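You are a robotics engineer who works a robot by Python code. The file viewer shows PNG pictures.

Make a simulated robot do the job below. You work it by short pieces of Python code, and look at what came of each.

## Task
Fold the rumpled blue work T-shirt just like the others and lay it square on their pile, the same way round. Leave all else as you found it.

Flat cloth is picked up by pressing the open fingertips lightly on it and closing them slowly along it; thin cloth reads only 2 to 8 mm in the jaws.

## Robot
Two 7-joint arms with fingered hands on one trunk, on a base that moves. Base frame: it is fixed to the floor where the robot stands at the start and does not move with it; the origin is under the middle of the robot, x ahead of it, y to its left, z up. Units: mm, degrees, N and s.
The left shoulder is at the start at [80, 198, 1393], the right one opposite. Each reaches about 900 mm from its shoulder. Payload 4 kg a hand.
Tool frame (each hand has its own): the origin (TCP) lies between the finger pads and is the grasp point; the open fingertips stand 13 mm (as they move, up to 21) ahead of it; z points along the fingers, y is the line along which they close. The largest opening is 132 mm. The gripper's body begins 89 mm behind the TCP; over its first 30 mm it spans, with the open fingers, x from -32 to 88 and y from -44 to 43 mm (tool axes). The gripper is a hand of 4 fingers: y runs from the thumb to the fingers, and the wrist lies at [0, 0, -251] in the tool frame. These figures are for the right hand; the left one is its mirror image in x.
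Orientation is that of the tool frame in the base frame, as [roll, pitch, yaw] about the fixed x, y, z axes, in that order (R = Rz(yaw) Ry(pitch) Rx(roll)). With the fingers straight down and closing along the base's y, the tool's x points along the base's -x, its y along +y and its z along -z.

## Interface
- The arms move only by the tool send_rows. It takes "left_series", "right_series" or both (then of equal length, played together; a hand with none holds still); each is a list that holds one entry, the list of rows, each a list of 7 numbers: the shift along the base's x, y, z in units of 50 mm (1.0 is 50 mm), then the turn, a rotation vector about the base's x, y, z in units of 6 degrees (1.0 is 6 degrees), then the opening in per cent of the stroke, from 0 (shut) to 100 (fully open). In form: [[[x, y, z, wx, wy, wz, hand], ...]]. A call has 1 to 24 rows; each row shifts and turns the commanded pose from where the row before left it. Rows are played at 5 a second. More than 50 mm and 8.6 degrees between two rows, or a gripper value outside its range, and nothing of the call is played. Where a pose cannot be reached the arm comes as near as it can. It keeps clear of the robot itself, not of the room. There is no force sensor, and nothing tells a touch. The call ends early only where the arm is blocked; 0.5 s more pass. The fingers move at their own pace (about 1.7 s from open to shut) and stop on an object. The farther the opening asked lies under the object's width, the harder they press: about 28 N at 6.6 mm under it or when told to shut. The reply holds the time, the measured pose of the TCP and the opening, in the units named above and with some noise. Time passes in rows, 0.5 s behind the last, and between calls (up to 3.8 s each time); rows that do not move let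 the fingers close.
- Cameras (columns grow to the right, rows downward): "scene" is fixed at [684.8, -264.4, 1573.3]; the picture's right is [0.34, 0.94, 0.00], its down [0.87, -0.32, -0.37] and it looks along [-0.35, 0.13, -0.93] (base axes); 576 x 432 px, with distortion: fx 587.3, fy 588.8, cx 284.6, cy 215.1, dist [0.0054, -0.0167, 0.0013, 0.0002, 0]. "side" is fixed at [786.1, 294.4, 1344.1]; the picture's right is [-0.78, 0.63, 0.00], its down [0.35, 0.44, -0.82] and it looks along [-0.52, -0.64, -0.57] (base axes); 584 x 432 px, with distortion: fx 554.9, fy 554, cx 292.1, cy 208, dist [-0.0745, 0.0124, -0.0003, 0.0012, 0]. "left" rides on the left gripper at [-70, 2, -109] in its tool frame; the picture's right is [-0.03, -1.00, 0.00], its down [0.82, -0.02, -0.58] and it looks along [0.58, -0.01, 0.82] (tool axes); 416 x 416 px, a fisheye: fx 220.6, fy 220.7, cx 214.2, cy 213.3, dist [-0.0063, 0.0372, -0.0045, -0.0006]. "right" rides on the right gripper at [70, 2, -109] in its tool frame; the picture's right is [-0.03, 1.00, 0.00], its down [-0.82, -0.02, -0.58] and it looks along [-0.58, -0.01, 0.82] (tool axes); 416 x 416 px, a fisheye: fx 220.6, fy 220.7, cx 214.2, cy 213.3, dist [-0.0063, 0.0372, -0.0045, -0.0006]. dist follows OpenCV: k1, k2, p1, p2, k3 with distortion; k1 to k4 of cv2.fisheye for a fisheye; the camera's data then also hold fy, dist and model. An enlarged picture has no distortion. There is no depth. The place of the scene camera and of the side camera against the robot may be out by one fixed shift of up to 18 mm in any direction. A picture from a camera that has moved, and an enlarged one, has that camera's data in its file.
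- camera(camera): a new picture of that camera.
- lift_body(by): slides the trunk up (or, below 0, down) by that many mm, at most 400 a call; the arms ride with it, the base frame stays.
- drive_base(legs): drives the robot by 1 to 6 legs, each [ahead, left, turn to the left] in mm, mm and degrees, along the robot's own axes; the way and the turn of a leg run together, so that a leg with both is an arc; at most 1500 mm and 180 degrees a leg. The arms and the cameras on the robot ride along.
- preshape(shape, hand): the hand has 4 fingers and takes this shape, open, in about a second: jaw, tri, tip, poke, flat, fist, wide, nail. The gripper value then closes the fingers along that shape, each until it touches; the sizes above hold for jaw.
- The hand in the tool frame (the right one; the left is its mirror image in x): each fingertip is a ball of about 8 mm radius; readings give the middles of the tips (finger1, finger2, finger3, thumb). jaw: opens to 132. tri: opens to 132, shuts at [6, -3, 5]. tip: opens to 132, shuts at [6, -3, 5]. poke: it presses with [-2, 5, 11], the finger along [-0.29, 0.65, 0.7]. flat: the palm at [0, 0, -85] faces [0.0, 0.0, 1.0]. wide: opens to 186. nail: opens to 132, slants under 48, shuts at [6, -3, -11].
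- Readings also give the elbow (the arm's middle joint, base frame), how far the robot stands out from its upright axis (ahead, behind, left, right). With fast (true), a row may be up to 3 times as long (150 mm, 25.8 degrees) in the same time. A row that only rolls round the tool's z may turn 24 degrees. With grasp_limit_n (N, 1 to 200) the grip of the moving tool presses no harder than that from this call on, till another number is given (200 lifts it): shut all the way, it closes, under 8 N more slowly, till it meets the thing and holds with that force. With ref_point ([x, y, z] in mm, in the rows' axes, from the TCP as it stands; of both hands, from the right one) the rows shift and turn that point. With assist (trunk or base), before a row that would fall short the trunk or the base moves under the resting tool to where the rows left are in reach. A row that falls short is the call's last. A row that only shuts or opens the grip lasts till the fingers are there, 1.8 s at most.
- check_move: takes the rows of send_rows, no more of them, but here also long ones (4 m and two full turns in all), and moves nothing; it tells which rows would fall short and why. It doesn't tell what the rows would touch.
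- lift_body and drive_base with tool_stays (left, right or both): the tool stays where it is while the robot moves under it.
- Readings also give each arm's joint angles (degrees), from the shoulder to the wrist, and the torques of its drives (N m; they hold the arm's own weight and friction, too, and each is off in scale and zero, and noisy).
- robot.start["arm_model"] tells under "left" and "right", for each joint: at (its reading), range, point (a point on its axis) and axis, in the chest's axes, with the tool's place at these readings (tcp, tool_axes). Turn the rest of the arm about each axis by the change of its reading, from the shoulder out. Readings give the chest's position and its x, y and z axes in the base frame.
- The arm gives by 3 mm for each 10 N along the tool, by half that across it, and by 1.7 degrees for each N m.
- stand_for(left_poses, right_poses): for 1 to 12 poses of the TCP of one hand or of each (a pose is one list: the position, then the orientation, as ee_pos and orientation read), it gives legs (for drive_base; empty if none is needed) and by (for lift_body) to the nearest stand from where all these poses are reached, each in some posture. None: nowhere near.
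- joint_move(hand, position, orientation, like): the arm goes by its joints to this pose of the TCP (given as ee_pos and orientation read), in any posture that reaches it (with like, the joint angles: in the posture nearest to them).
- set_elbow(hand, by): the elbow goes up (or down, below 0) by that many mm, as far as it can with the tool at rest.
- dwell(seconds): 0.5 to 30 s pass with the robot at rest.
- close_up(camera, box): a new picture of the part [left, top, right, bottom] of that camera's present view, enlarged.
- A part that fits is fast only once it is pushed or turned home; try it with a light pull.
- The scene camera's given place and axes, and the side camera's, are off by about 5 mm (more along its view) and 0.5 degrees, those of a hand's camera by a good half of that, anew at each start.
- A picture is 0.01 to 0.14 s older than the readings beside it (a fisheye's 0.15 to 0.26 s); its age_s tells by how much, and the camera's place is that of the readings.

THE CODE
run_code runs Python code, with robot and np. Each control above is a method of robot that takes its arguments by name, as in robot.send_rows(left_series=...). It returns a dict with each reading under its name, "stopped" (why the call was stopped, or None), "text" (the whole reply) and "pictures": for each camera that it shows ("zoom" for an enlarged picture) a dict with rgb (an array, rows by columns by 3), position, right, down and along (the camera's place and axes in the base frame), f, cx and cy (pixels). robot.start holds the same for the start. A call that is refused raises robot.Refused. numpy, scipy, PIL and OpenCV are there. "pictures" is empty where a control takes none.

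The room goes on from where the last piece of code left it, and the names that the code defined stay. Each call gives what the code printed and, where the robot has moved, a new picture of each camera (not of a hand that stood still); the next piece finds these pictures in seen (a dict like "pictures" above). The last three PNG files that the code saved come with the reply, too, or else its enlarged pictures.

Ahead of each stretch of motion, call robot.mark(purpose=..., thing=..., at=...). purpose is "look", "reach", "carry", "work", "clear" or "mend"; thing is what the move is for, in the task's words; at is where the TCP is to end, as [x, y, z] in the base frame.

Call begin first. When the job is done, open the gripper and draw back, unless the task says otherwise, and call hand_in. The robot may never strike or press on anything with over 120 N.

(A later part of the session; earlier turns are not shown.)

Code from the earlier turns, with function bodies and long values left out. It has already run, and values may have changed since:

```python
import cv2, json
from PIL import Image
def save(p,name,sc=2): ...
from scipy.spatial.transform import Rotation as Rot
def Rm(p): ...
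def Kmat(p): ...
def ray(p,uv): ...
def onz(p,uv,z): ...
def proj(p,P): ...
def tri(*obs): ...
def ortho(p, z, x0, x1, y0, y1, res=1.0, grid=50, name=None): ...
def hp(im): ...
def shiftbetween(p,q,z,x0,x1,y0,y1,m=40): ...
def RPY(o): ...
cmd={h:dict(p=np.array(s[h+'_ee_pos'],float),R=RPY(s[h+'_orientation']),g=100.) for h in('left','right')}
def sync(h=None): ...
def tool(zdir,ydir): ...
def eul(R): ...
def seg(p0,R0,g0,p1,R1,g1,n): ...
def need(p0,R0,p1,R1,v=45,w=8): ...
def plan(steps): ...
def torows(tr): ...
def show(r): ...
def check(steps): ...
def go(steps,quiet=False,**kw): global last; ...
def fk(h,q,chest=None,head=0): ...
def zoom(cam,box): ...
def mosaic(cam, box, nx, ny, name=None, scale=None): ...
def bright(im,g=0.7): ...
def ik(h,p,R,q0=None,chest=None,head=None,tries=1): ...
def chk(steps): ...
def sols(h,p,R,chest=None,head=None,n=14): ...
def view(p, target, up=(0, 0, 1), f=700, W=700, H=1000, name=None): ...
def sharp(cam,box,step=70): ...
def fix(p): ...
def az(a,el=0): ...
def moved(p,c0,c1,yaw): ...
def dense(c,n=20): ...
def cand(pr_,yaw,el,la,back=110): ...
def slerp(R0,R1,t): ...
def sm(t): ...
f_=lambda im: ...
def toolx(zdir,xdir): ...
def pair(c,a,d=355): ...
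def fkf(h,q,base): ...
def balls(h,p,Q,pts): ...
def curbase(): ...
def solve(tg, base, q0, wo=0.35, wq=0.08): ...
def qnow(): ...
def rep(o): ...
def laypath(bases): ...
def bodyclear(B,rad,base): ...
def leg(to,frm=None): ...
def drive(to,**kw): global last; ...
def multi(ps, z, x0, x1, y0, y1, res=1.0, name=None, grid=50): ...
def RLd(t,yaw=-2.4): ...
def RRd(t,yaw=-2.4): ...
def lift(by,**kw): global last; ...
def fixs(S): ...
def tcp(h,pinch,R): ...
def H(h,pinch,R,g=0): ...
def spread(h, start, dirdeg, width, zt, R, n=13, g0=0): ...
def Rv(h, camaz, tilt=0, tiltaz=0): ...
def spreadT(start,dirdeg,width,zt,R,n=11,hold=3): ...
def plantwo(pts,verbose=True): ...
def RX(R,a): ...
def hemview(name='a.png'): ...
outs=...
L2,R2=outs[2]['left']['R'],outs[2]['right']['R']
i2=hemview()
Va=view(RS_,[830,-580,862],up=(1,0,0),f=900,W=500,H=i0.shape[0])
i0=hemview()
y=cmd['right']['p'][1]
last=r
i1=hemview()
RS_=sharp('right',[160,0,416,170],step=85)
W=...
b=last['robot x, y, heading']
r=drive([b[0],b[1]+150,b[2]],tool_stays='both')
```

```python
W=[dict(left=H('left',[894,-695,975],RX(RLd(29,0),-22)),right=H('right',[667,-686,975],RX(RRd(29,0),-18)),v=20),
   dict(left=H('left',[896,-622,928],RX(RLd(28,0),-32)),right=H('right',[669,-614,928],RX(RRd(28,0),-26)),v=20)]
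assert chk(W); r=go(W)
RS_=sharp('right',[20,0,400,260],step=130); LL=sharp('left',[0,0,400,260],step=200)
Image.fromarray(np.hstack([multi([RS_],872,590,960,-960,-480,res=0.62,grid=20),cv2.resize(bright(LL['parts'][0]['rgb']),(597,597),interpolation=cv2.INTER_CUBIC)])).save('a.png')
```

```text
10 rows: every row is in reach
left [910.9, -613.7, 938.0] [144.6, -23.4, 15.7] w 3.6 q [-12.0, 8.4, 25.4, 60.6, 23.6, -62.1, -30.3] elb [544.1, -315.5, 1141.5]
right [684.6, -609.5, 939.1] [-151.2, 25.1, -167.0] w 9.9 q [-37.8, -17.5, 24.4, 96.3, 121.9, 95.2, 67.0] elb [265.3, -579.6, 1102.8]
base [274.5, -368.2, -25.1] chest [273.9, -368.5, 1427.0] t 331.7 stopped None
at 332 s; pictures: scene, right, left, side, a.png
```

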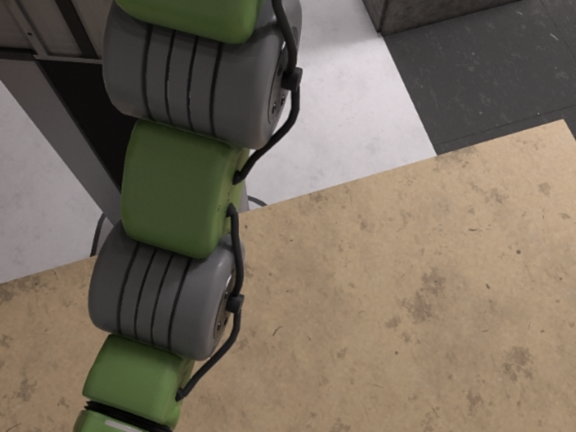

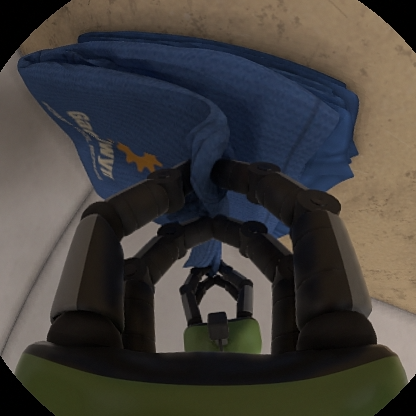

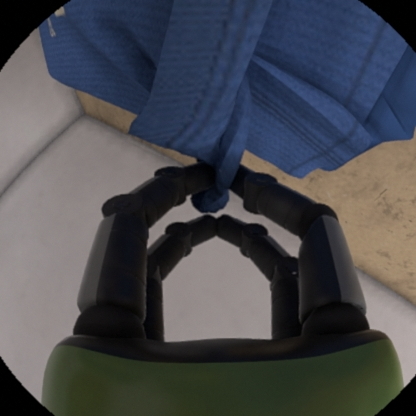

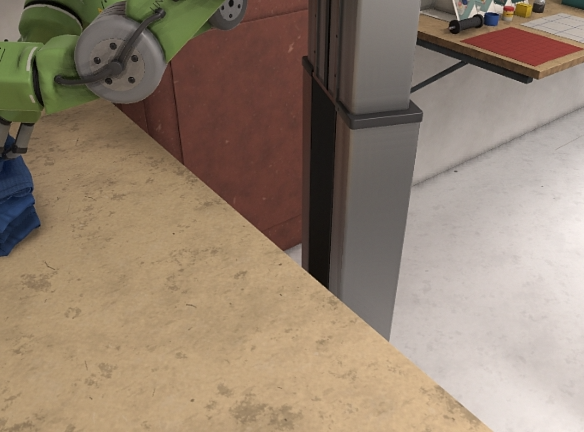

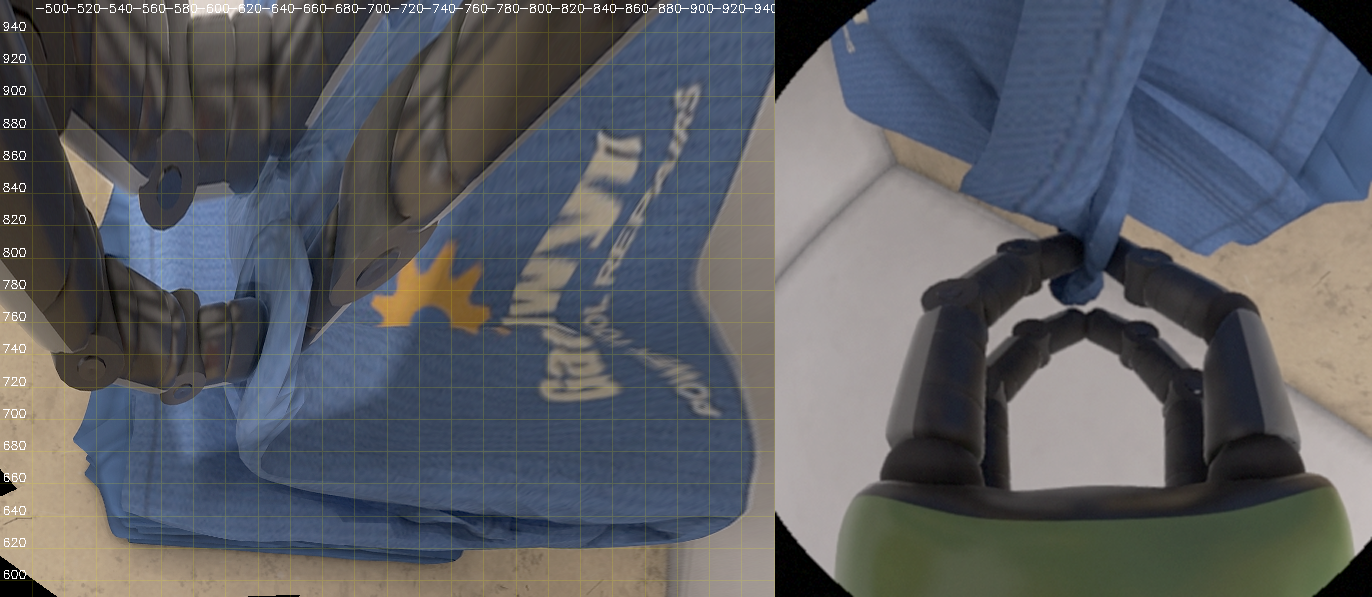

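```python
FL=RX(RLd(28,0),-38); FR=RX(RRd(28,0),-32)
W=[dict(left=H('left',[899,-585,903],FL),right=H('right',[670,-578,903],FR),v=14),dict(left=H('left',[900,-570,890],FL),right=H('right',[670,-563,890],FR),v=10)]
assert chk(W); r=go(W)
i0=hemview()
Image.fromarray(np.hstack([i0[:,:330],cv2.resize(bright(robot.camera(camera='right')['pictures']['right']['rgb']),(567,567),interpolation=cv2.INTER_CUBIC),cv2.resize(bright(robot.camera(camera='left')['pictures']['left']['rgb']),(567,567),interpolation=cv2.INTER_CUBIC)])).save('a.png')
```

```text
6 rows: every row is in reach
left [915.5, -559.8, 900.2] [138.3, -21.6, 18.0] w 3.8 q [-3.7, 4.0, 21.5, 62.3, 35.1, -53.2, -46.8] elb [528.4, -276.3, 1121.6]
right [685.2, -557.9, 900.5] [-144.4, 23.5, -164.5] w 9.9 q [-50.1, -11.1, 19.6, 86.1, 111.2, 96.6, 79.7] elb [285.9, -573.2, 1099.3]
base [274.5, -368.3, -25.1] chest [273.8, -368.6, 1427.0] t 333.7 stopped None
at 334 s; pictures: scene, right, left, side, a.png
```

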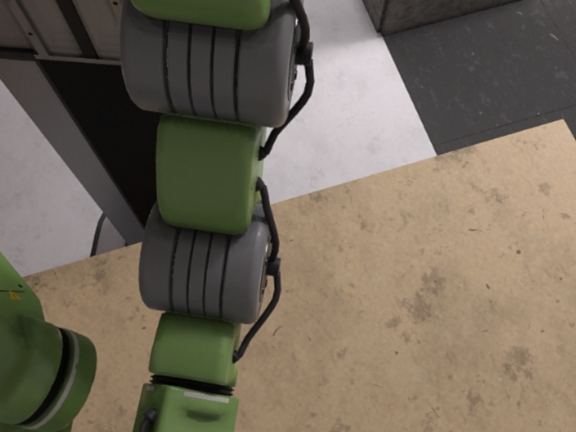

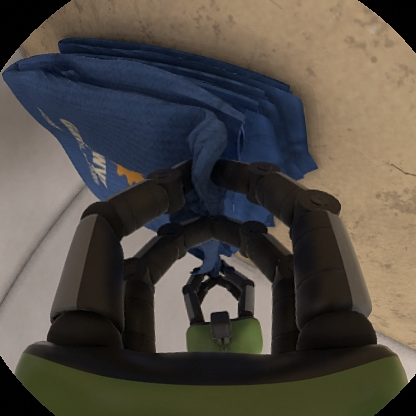

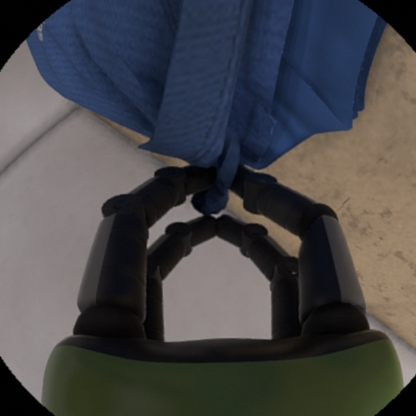

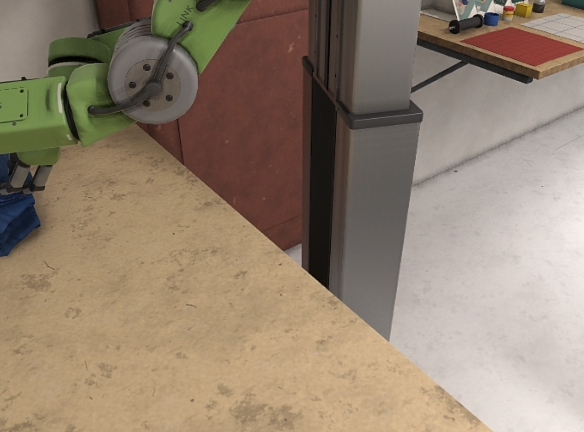

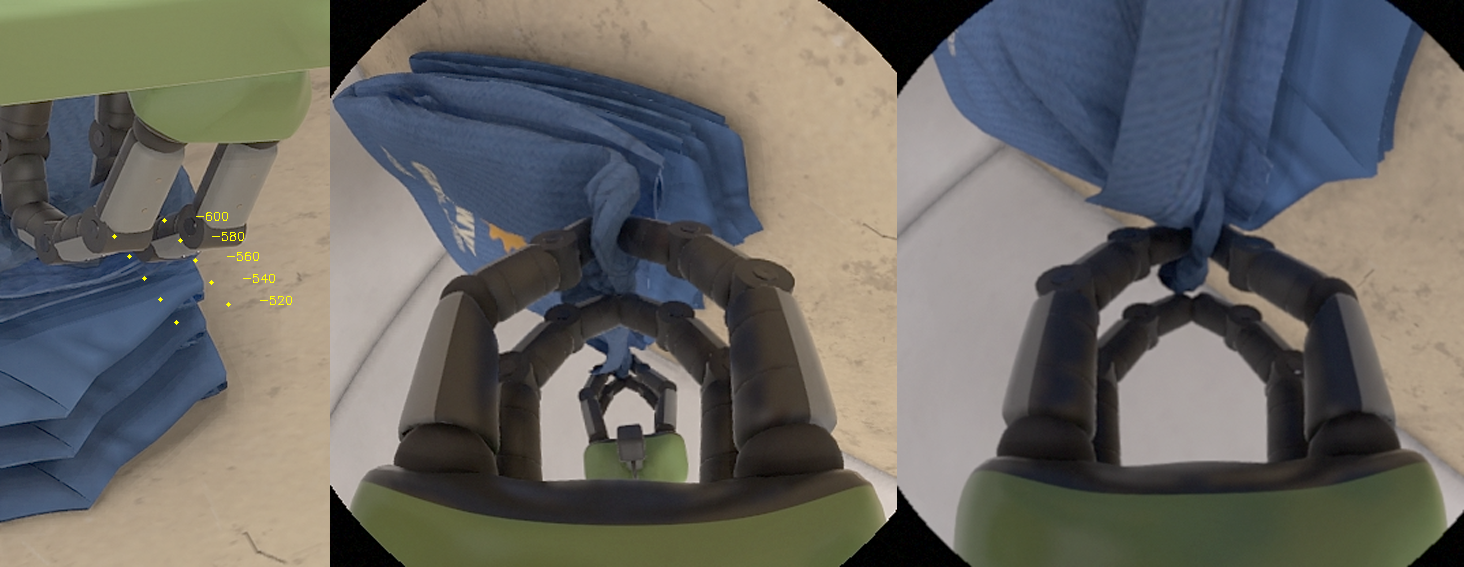

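```python
RQ=sharp('right',[0,15,130,130],step=65); Va=view(RQ,[645,-840,860],f=1000,W=800,H=450); Image.fromarray(bright(Va['rgb'],0.55)).save('a.png')
Vp=view(RS_,[645,-840,860],f=1000,W=800,H=450)
def onx(p,uv,x):
    d=ray(p,uv)[0]; o=np.array(p['position']); return (o+d*(x-o[0])/d[0]).round()
im=bright(Va['rgb'],0.55).copy()
for P in ([638,-858,854],[638,-858,880],[638,-800,854],[638,-900,870],[901,-874,880]):
    u=proj(Va,P).round().astype(int); cv2.circle(im,tuple(u),3,(255,255,0),-1); cv2.putText(im,str(P),(u[0]+4,u[1]),0,0.35,(255,255,0),1)
Image.fromarray(np.hstack([im,bright(Vp['rgb'],0.55)])).save('a.png'); print(Va['position'],Vp['position'])
```

```text
[ 572.  -520.7  951.9] [ 572.2 -578.8  993.5]
at 334 s; pictures: a.png
```

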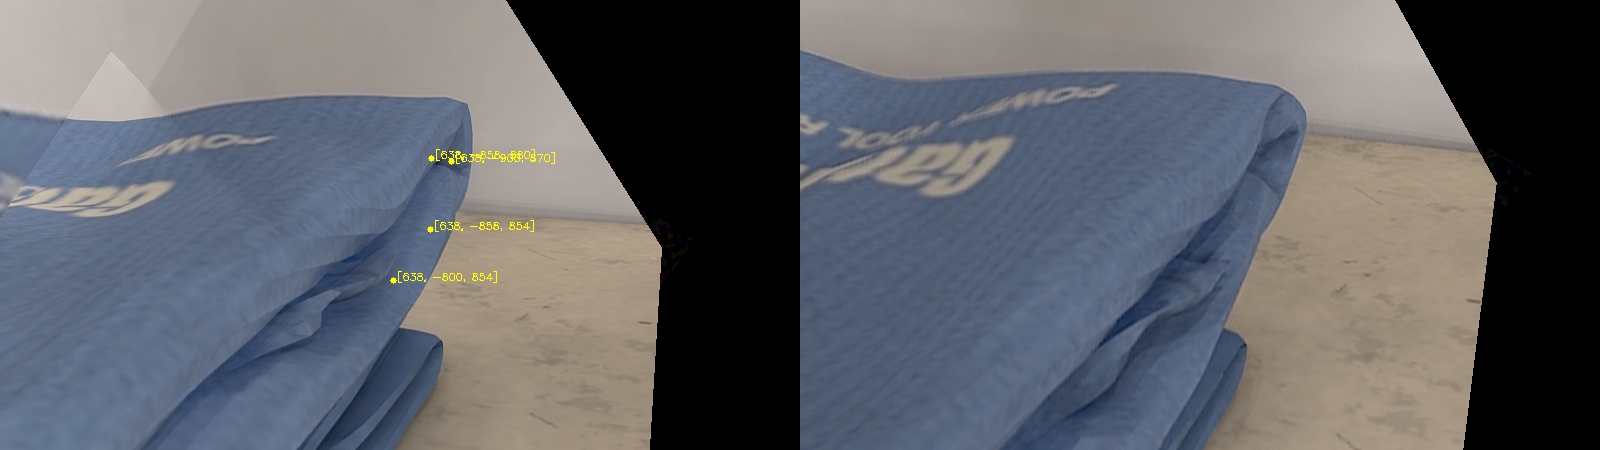

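```python
print({h:(cmd[h]['p'],cmd[h]['g']) for h in cmd})
from PIL import Image
ims=[]
for c in ['left','right','side']:
    r=robot.camera(camera=c)
    Image.fromarray(r['pictures'][c]['rgb']).resize((832,832) if c!='side' else (1168,864)).save(f'/tmp/cur_{c}.png')
```

```text
{'left': (array([ 914.48464198, -563.16656956,  898.74639211]), 0.0), 'right': (array([ 684.48464198, -557.11825073,  899.41276645]), 0.0)}
at 334 s; pictures: cur_left.png, cur_right.png, cur_side.png
```

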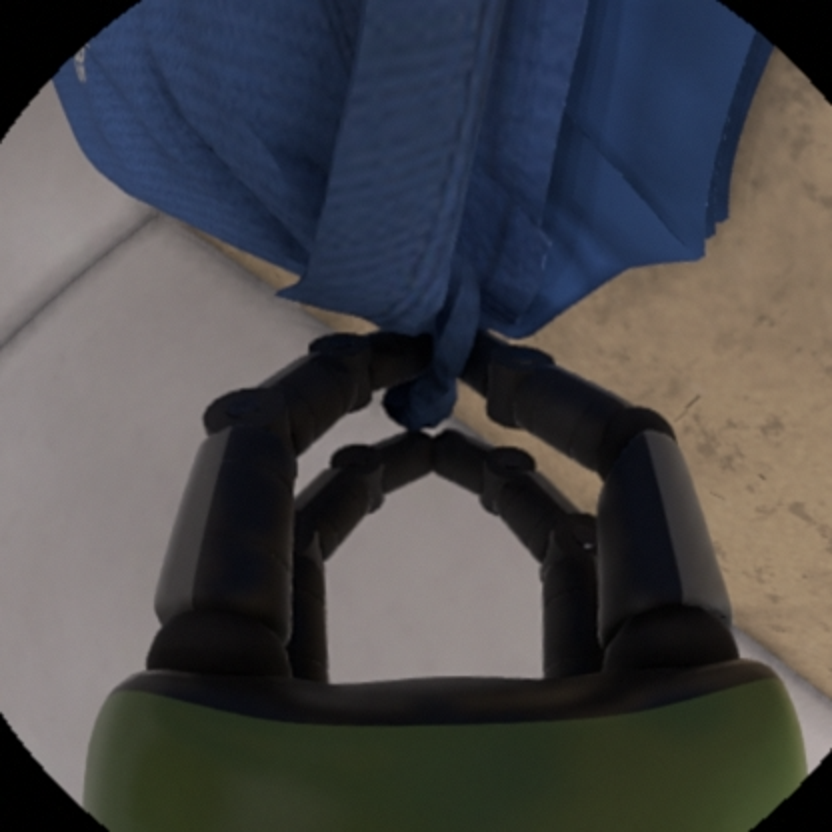

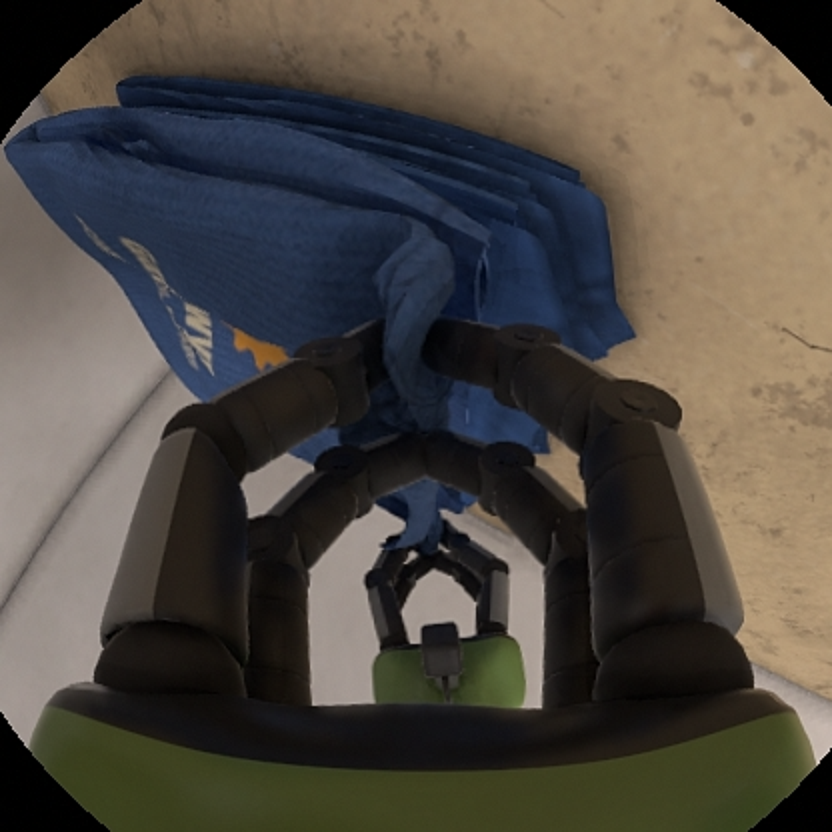

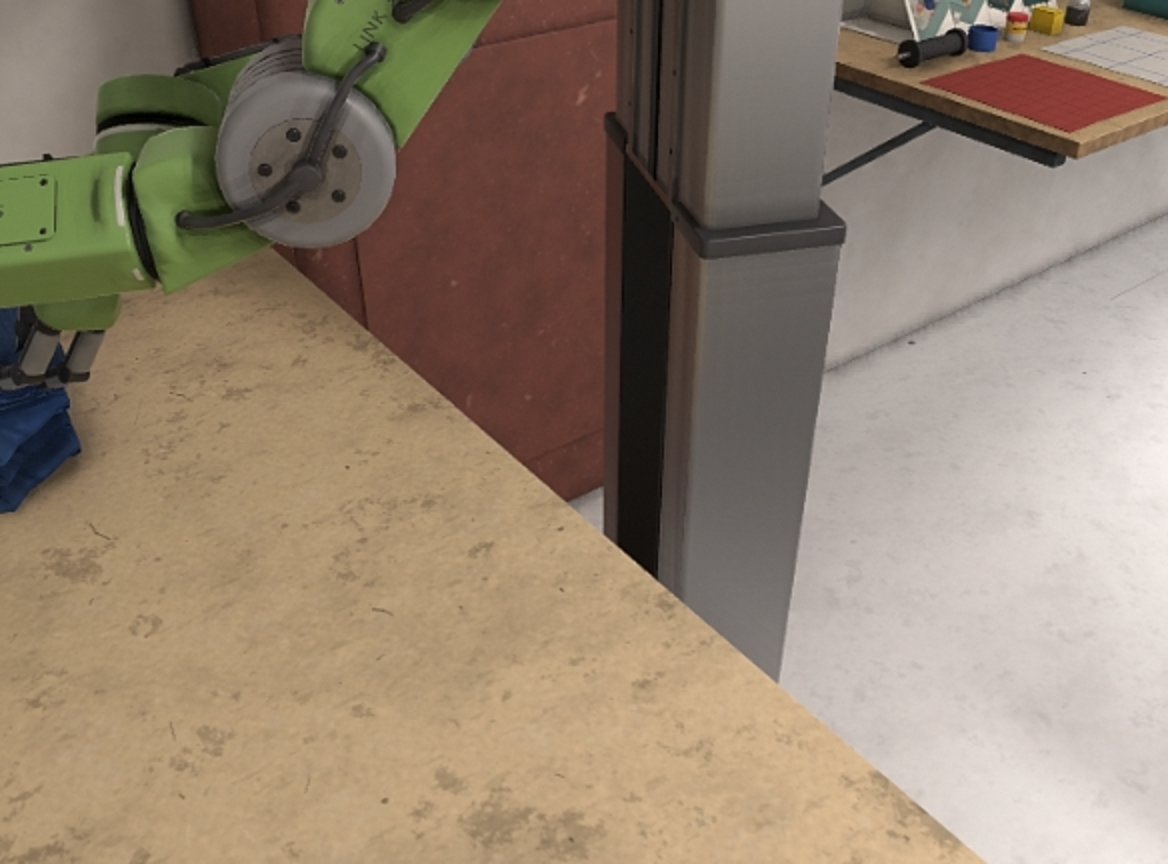

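```python
pl=cmd['left']['p'].copy(); pr=cmd['right']['p'].copy()
FL2=RX(RLd(28,0),-22); FR2=RX(RRd(28,0),-20)
st=[dict(left=(pl+[0,10,0],FL2,30),right=(pr+[0,10,0],FR2,30),n=4),
    dict(left=(pl+[0,34,3],FL2,34),right=(pr+[0,34,3],FR2,34),n=3),
    dict(left=(pl+[0,60,50],FL2,45),right=(pr+[0,50,50],FR2,45),n=2),
    dict(left=(np.array([860,-430,1020.]),Rv('left',110,10,-70),80),right=(np.array([745,-700,1070.]),RRd(5,0),100))]
print(chk(st))
```

```text
19 rows: every row is in reach
True
at 334 s; pictures: scene, side
```

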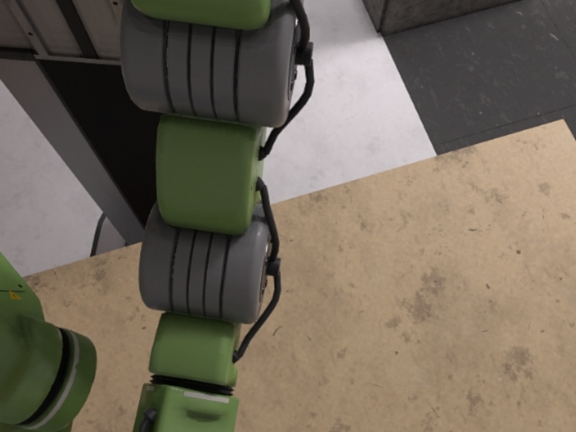

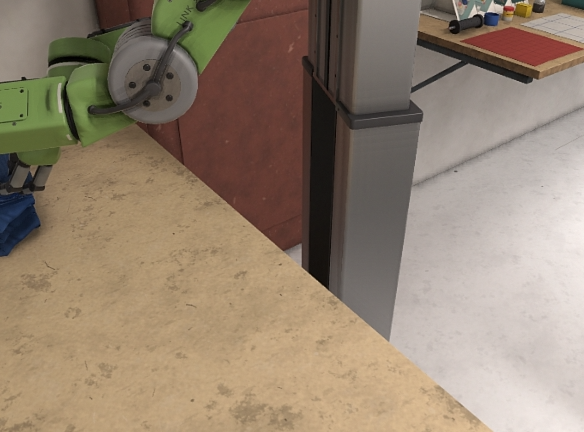

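```python
robot.mark(purpose='clear',thing='blue work T-shirt',at=[685,-507,950])
r=go(st[:3])
```

```text
left [915.9, -501.8, 948.4] [155.3, -25.8, 11.3] w 58.5 q [-3.1, -2.2, 33.2, 69.9, 26.5, -77.9, -34.9] elb [524.5, -276.9, 1136.2]
right [683.1, -506.5, 949.2] [-157.3, 26.1, -169.8] w 57.9 q [-51.4, -12.8, 26.1, 93.0, 117.2, 106.3, 74.3] elb [294.7, -563.3, 1108.3]
base [274.5, -368.2, -25.1] chest [273.9, -368.7, 1426.9] t 336.2 stopped None
at 336 s; pictures: scene, right, left, side
```

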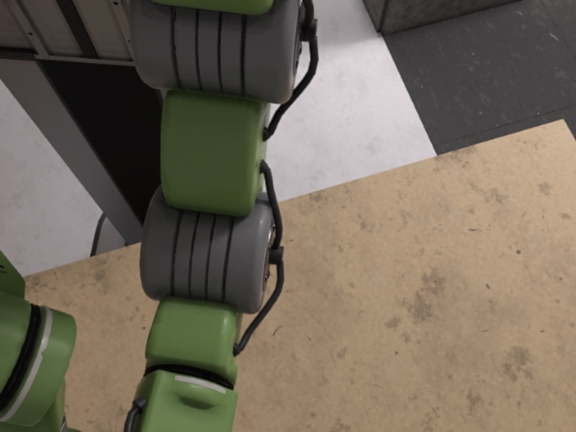

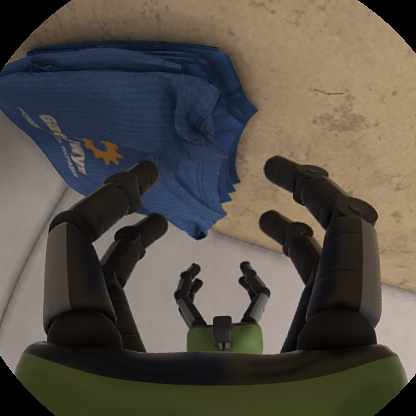

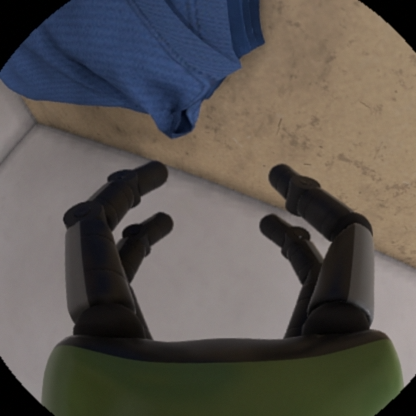

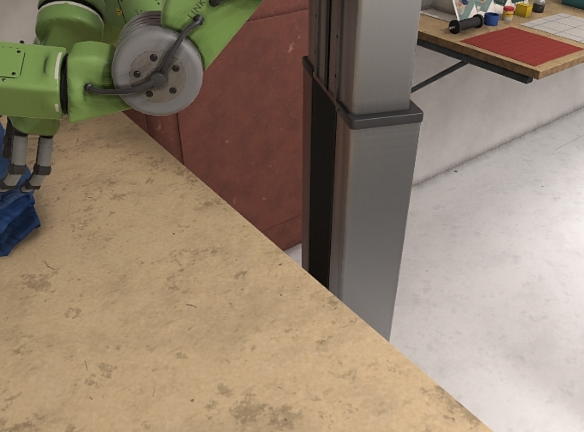

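```python
A_r=sharp('right',[0,20,280,260]); A_l=sharp('left',[0,0,280,160])
st=[dict(left=(np.array([860,-470,1020.]),Rv('left',120,10,-60),80),right=(np.array([745,-690,1070.]),RRd(5,0),100))]
if chk(st):
    robot.mark(purpose='look',thing='blue work T-shirt on the pile',at=[745,-690,1070])
    r=go(st)
    B_r=sharp('right',[60,0,370,260]); B_l=sharp('left',[60,0,370,260])
    multi([B_r],878,580,980,-930,-470,res=0.5,name='/tmp/B_r.png')
    multi([B_l],878,580,980,-930,-470,res=0.5,name='/tmp/B_l.png')
    view(A_r,[740,-660,870],[0,0,1],600,1100,800,'/tmp/A_r.png')
```

```text
9 rows: every row is in reach
left [860.7, -467.2, 1020.3] [179.8, -9.9, -59.9] w 105.2 q [-2.0, 3.6, 47.7, 62.1, 54.3, -132.6, -72.5] elb [573.4, -295.9, 1184.0]
right [744.3, -690.0, 1069.3] [-179.9, 5.1, -179.9] w 130.2 q [-11.8, 8.5, 50.2, 60.8, 117.5, 152.1, 13.8] elb [442.2, -622.4, 1201.7]
base [274.5, -368.3, -25.1] chest [274.6, -369.2, 1424.9] t 338.6 stopped None
at 339 s; pictures: scene, right, left, side, B_r.png, B_l.png, A_r.png
```

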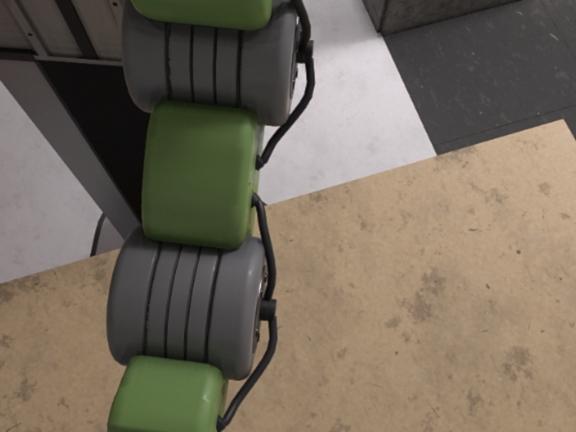

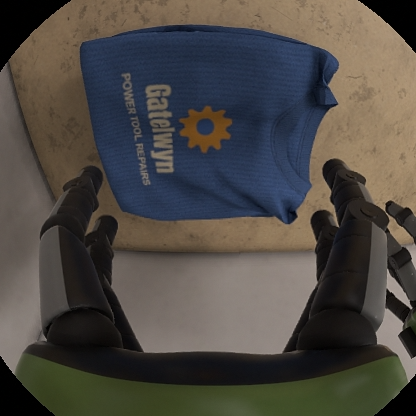

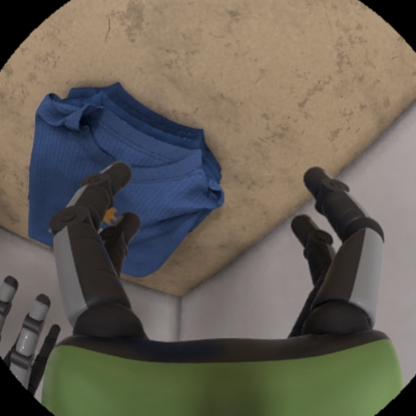

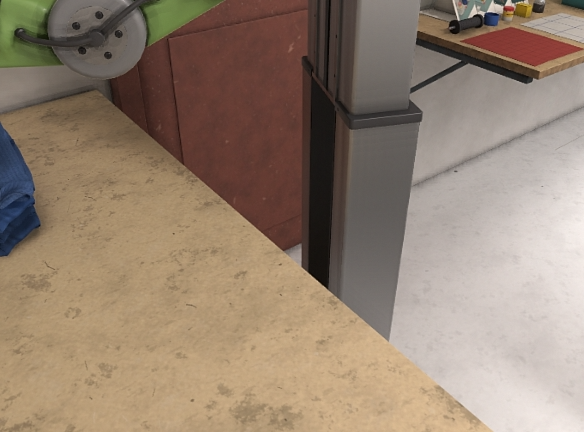

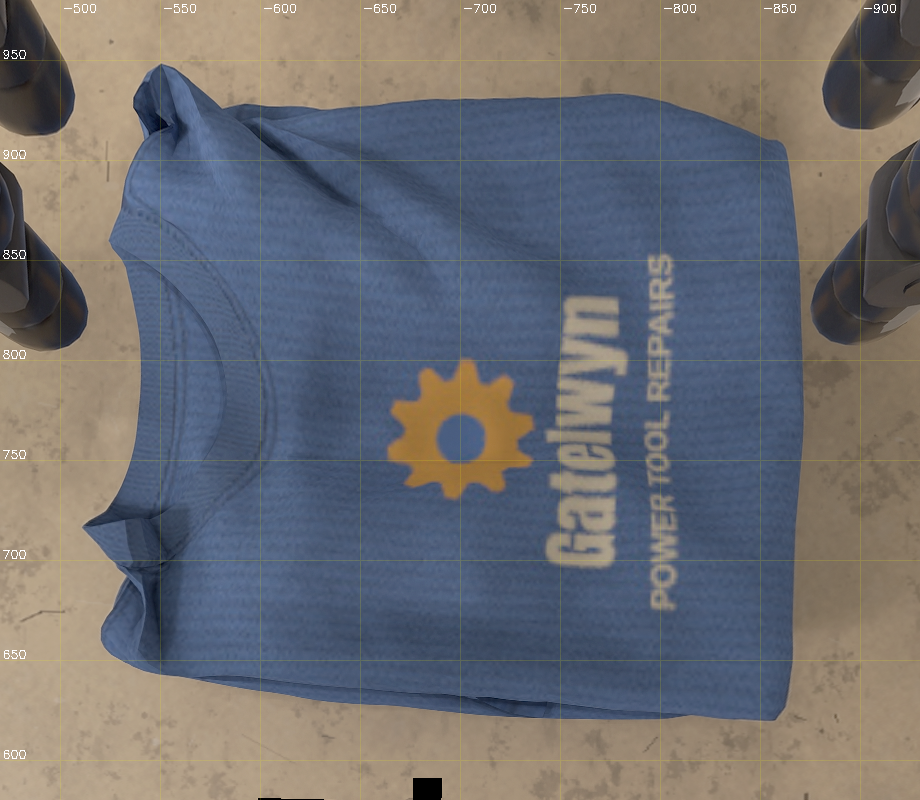

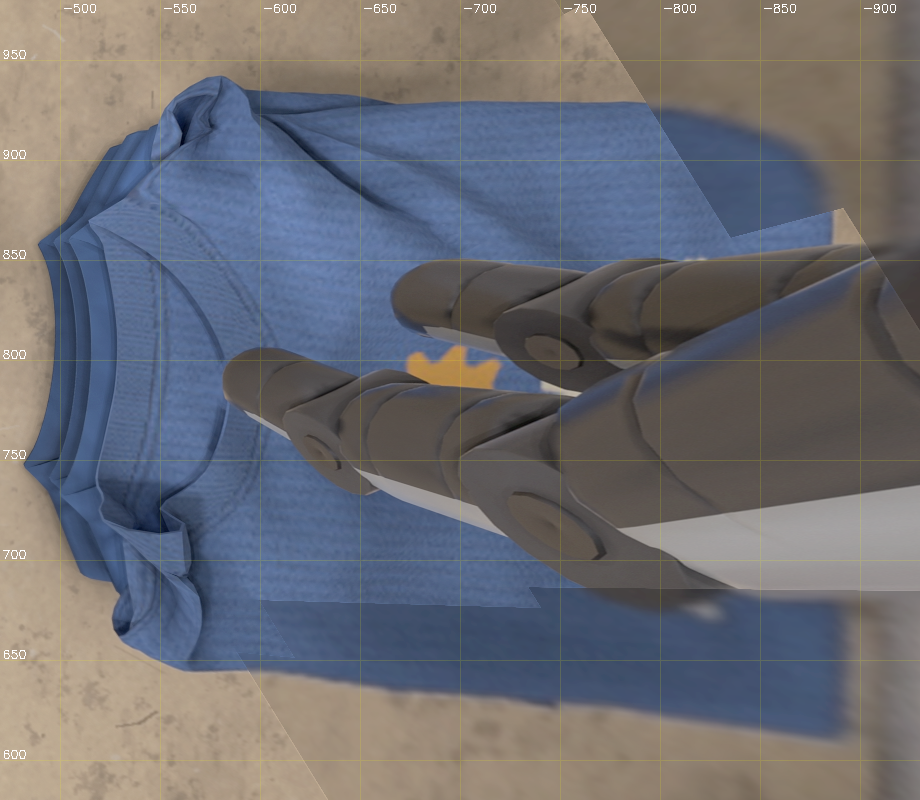

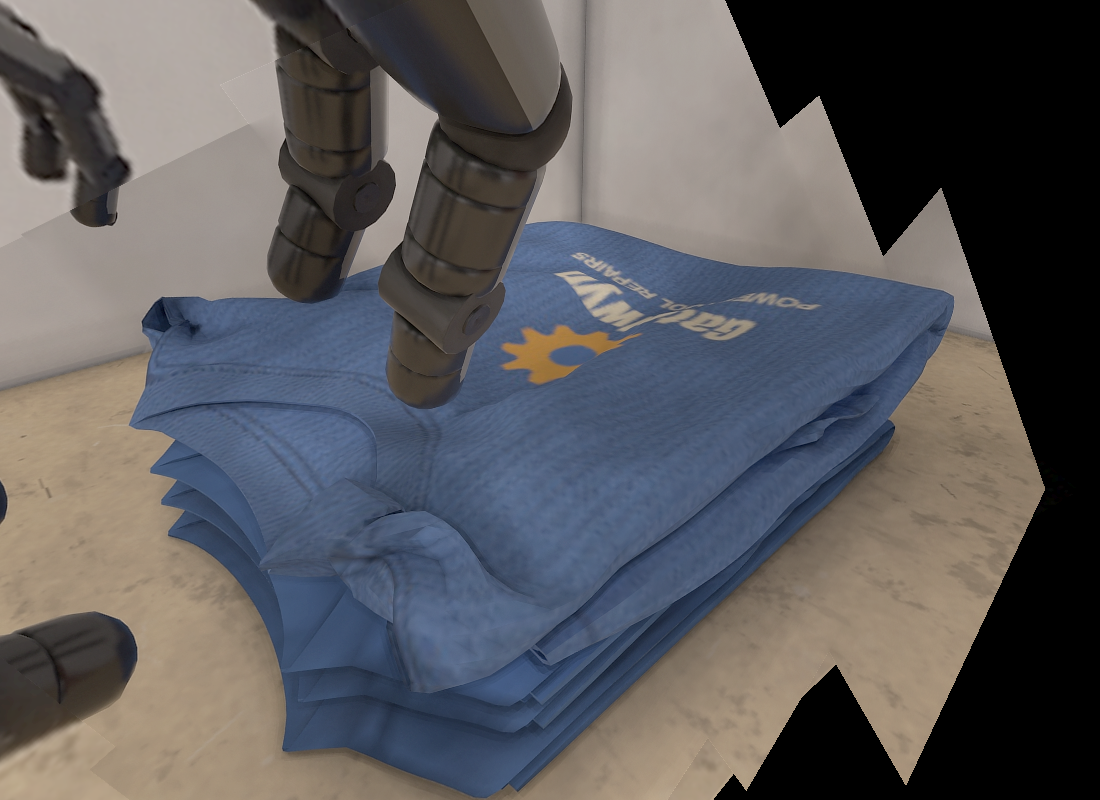

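```python
def triplane(items):
    A=np.zeros((3,3)); b=np.zeros(3); rays=[]
    for pic,(u,v),z,x1,y1,res in items:
        P=np.array([x1-v*res,y1-u*res,z]); o=np.array(pic['position']); d=P-o; d/=np.linalg.norm(d)
        M=np.eye(3)-np.outer(d,d); A+=M; b+=M@o; rays.append((o,d))
    X=np.linalg.solve(A,b); return X.round(1),[round(float(np.linalg.norm(np.cross(X-o,d))),1) for o,d in rays]
print(B_r['position'],B_l['position'],A_r['position'],A_l['position'])
for nm,a,b in [('far collar tip',(110,241),(90,220)),('far corner',(161,65),(218,77)),('near collar tip',(84,526),(102,500)),('gear tooth',(467,360),(461,346)),('near corner',(101,635),(114,628)),('collar fold',(158,563),(183,532)),('front neck',(224,400),(226,405))]:
    print(nm,triplane([(B_r,a,878,980,-470,.5),(B_l,b,878,980,-470,.5)]))
view(B_l,[685,-545,880],[0,0,1],2600,900,700,'/tmp/v1.png')
view(B_r,[685,-545,880],[1,0,0],2200,900,700,'/tmp/v2.png')
view(B_l,[910,-560,885],[0,0,1],2200,900,700,'/tmp/v3.png')
```

```text
[ 665.7 -685.9 1172.6] [ 816.6 -394.7 1115.8] [ 572.1 -482.  1007.4] [ 803.1 -481.1 1006.8]
far collar tip (array([ 870. , -519.2,  866.7]), [2.7, 2.7])
far corner (array([ 928.2, -560.7,  900.2]), [1.5, 1.5])
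near collar tip (array([ 723.5, -517. ,  880. ]), [7.8, 7.8])
gear tooth (array([ 804.8, -704.7,  873.1]), [2.5, 2.5])
near corner (array([ 665.1, -524.2,  881.3]), [3.0, 3.0])
collar fold (array([ 706.6, -555.3,  882. ]), [9.6, 9.6])
front neck (array([ 778.5, -582.2,  879.6]), [0.9, 0.9])
at 339 s; pictures: v1.png, v2.png, v3.png
```

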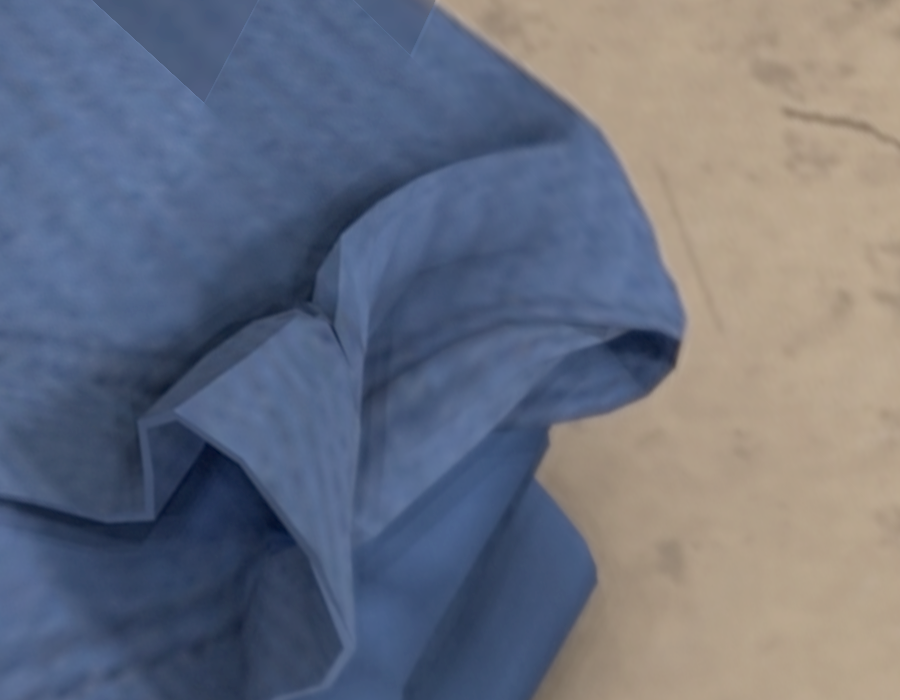

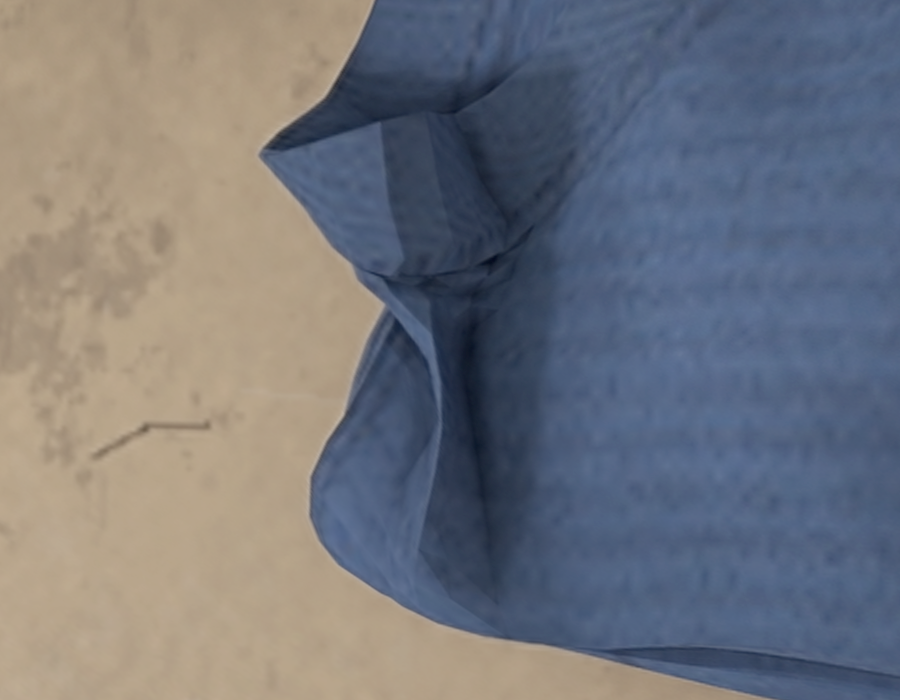

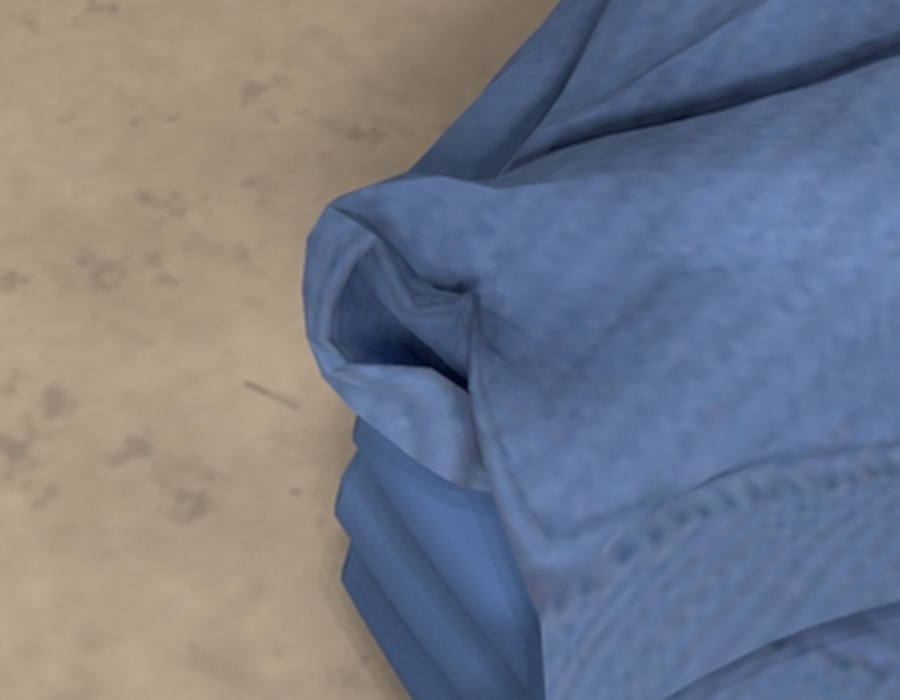

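```python
def rawtop(p,z,x0,x1,y0,y1,res):
    xs=np.arange(x1,x0,-res); ys=np.arange(y1,y0,-res); X,Y=np.meshgrid(xs,ys,indexing='ij'); P=np.stack([X.ravel(),Y.ravel(),np.full(X.size,z)],1)
    acc=np.zeros(X.shape+(3,),np.float32); wt=np.zeros(X.shape,np.float32)
    for q in p['parts'][1:]:
        uv=np.clip(proj(q,P),-5000,5000).astype(np.float32); U=uv[:,0].reshape(X.shape); V=uv[:,1].reshape(X.shape); h,w=q['rgb'].shape[:2]
        m=np.clip(np.minimum(np.minimum(U,w-1-U),np.minimum(V,h-1-V)),0,30)
        if m.max()<=0: continue
        acc+=cv2.remap(cv2.GaussianBlur(np.ascontiguousarray(q['rgb']),(0,0),1.0),U,V,cv2.INTER_LINEAR).astype(np.float32)*m[...,None]; wt+=m
    return acc/np.maximum(wt,1e-9)[...,None],wt>0
def sweep(pa,pb,zs,box,res=1.0,win=15):
    S=[]
    for z in zs:
        a,ma=rawtop(pa,z,*box,res); b,mb=rawtop(pb,z,*box,res)
        ok=ma&mb&(a[...,2]>a[...,0]*1.25)&(b[...,2]>b[...,0]*1.25)
        f=lambda im:(lambda g:cv2.GaussianBlur(g,(0,0),0.8)-cv2.GaussianBlur(g,(0,0),5))(np.log(im.sum(2)+20))
        ga,gb=f(a)*ok,f(b)*ok; bl=lambda m:cv2.GaussianBlur(m.astype(np.float32),(0,0),win/2)
        S.append(bl(ga*gb)/np.sqrt(bl(ga*ga)*bl(gb*gb)+1e-12)*(bl(ok)>0.7))
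    S=np.array(S); return np.array(zs)[S.argmax(0)],S.max(0)
box=(620,950,-890,-500); zs=np.arange(852,915,2.)
for nm,pa,pb in [('Br-Bl',B_r,B_l),('Br-Ar',B_r,A_r)]:
    Z,C=sweep(pa,pb,zs,box)
    print(nm,'y:',list(range(-520,-890,-20)))
    for x in range(930,630,-20):
        print(x,' '.join(('%4d'%Z[950-x,-500-y] if C[950-x,-500-y]>0.45 else '   .') for y in range(-520,-890,-20)))
```

```text
Br-Bl y: [-520, -540, -560, -580, -600, -620, -640, -660, -680, -700, -720, -740, -760, -780, -800, -820, -840, -860, -880]
930    .    .    .    .    .    .    .  870    .    .  868    .    .    .    .    .    .    .    .
910    .    .  880    .    .    .    .    .    .    .    .  882  880    .    .    .    .    .    .
890    .    .    .    .  898  898    .    .    .    .    .    .    .    .    .    .    .    .    .
870    .    .    .    .  902  900  906  914  908  908    .    .    .    .    .    .    .    .    .
850    .  892    .  890    .  904  910  852  914    .    .    .    .    .    .    .    .    .    .
830    .    .  884    .  888    .    .    .    .    .    .    .    .    .    .    .    .    .    .
810    .  862    .  880    .    .    .    .    .    .    .    .    .    .    .    .    .    .    .
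790    .  862    .    .    .    .    .    .    .    .    .    .    .    .    .    .    .    .    .
770    .    .  906  876    .    .    .    .    .    .    .    .    .    .    .    .    .    .    .
750    .    .    .    .  876    .    .    .    .    .    .    .    .    .    .    .    .    .    .
730    .    .    .    .    .    .    .    .    .    .    .    .    .    .    .    .    .    .    .
710    .    .    .    .    .    .  864  864    .    .    .    .    .    .    .    .    .    .    .
690    .    .    .    .    .    .    .  884  882  880    .    .    .    .    .    .    .    .    .
670    .    .  898    .    .    .    .    .    .    .    .    .    .    .    .    .    .    .    .
650    .    .    .    .    .    .    .    .    .    .    .    .    .    .    .    .    .    .    .
Br-Ar y: [-520, -540, -560, -580, -600, -620, -640, -660, -680, -700, -720, -740, -760, -780, -800, -820, -840, -860, -880]
930    .    .    .  870    .    .    .    .    .    .    .    .    .    .    .    .    .    .    .
910    .    .    .    .    .    .    .    .    .    .    .    .    .    .    .    .    .    .    .
890    .    .  890    .    .    .    .    .    .    .    .    .    .    .    .  900    .    .    .
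870    .  882  884    .    .    .    .    .    .    .    .    .    .    .  868    .  896    .    .
850    .    .  874  862    .    .    .    .    .    .    .    .    .    .  892    .    .    .    .
830    .    .  874  874  862    .    .    .    .    .    .  894  890  888    .  890    .    .    .
810    .    .    .  874    .    .    .    .    .  870  872  890    .  904    .  858    .  886    .
790    .    .  868  876    .    .    .    .    .    .  912  872    .    .    .  876    .  886    .
770    .    .  868  878    .    .    .  872    .    .    .    .    .  890    .  874    .  884  856
750    .    .    .  880  876  876    .  874    .    .    .    .    .  888    .  870    .  886    .
730  858    .    .  884  902    .    .    .  886    .  886  884    .  888    .  870    .    .    .
710    .    .    .    .    .    .    .    .  892  892    .  884    .  888    .  866    .    .    .
690    .  858  898    .  894  896    .  890  890  890    .  886  888  884    .    .  900    .    .
670    .    .  898  900  894  894    .    .    .  892  892    .    .  896  896    .  900    .    .
650    .  856    .  884  884  884  886  888  888  890  888    .    .  898    .    .  902    .    .
at 339 s; pictures: none, as the robot has not moved
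```

```python
for t in [0,8,15]:
    RL=RLd(t,-15); RR=RRd(0,0)
    st=[dict(left=(np.array([882,-615,940.]),RL,0),right=(np.array([688,-605,940.]),RR,0)),dict(left=(np.array([882,-615,895.]),RL,0),right=(np.array([688,-605,893.]),RR,0)),dict(left=(np.array([895,-565,895.]),RL,70),right=(np.array([688,-555,893.]),RR,70))]
    print(t,chk(st))
```

```text
10 rows: left hand would fall short: row 7, 8 (row 7: the arm is stretched; short by 9.0 mm and 0.0 degrees; another posture of the arm reaches the last pose)
0 False
10 rows: every row is in reach
8 True
10 rows: every row is in reach
15 True
at 339 s; pictures: scene, side
```

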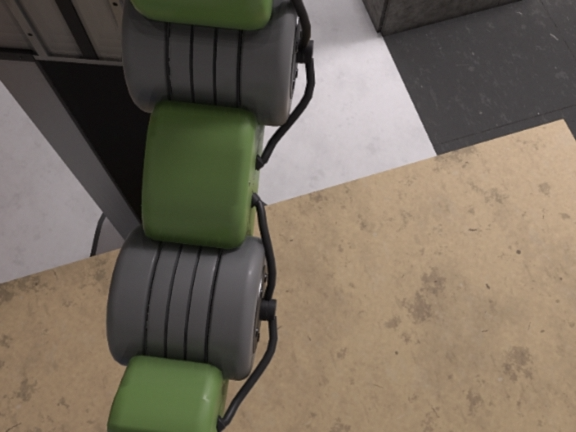

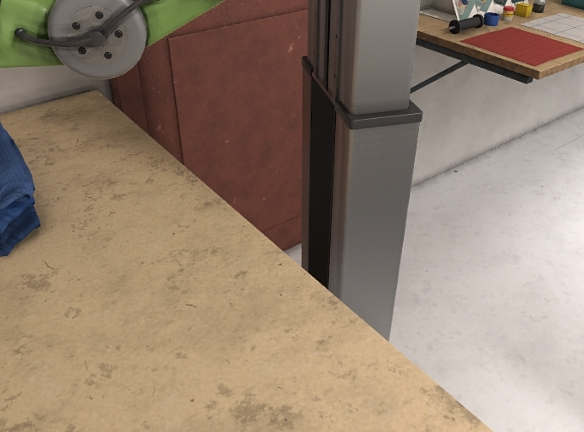

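```python
RS=RX(RRd(0,0),-6)
robot.mark(purpose='reach',thing='near shoulder of the blue work T-shirt',at=[688,-605,893])
r=go([dict(right=(np.array([688,-612,945.]),RS,0),n=7),dict(right=(np.array([688,-605,893.]),RS,0),n=4)])
C_l=sharp('left',[0,60,240,250]); C_r=sharp('right',[100,40,340,260])
view(C_l,[700,-570,880],[0,0,1],1500,1000,700,'/tmp/v1.png')
view(C_r,[690,-590,885],[0,0,1],700,1000,700,'/tmp/v2.png')
```

```text
left [861.0, -467.0, 1020.0] [179.9, -10.0, -59.8] w 105.2 q [-2.0, 3.8, 47.6, 61.9, 54.3, -132.5, -72.5] elb [574.4, -298.2, 1183.8]
right [688.2, -604.1, 893.2] [-173.7, -0.1, -179.7] w 21.3 q [-25.5, 2.5, 25.5, 71.9, 130.3, 124.3, 45.9] elb [379.4, -581.4, 1125.5]
base [274.5, -368.2, -25.1] chest [274.3, -368.9, 1424.9] t 341.3 stopped None
at 343 s; pictures: scene, right, side, v1.png, v2.png
```

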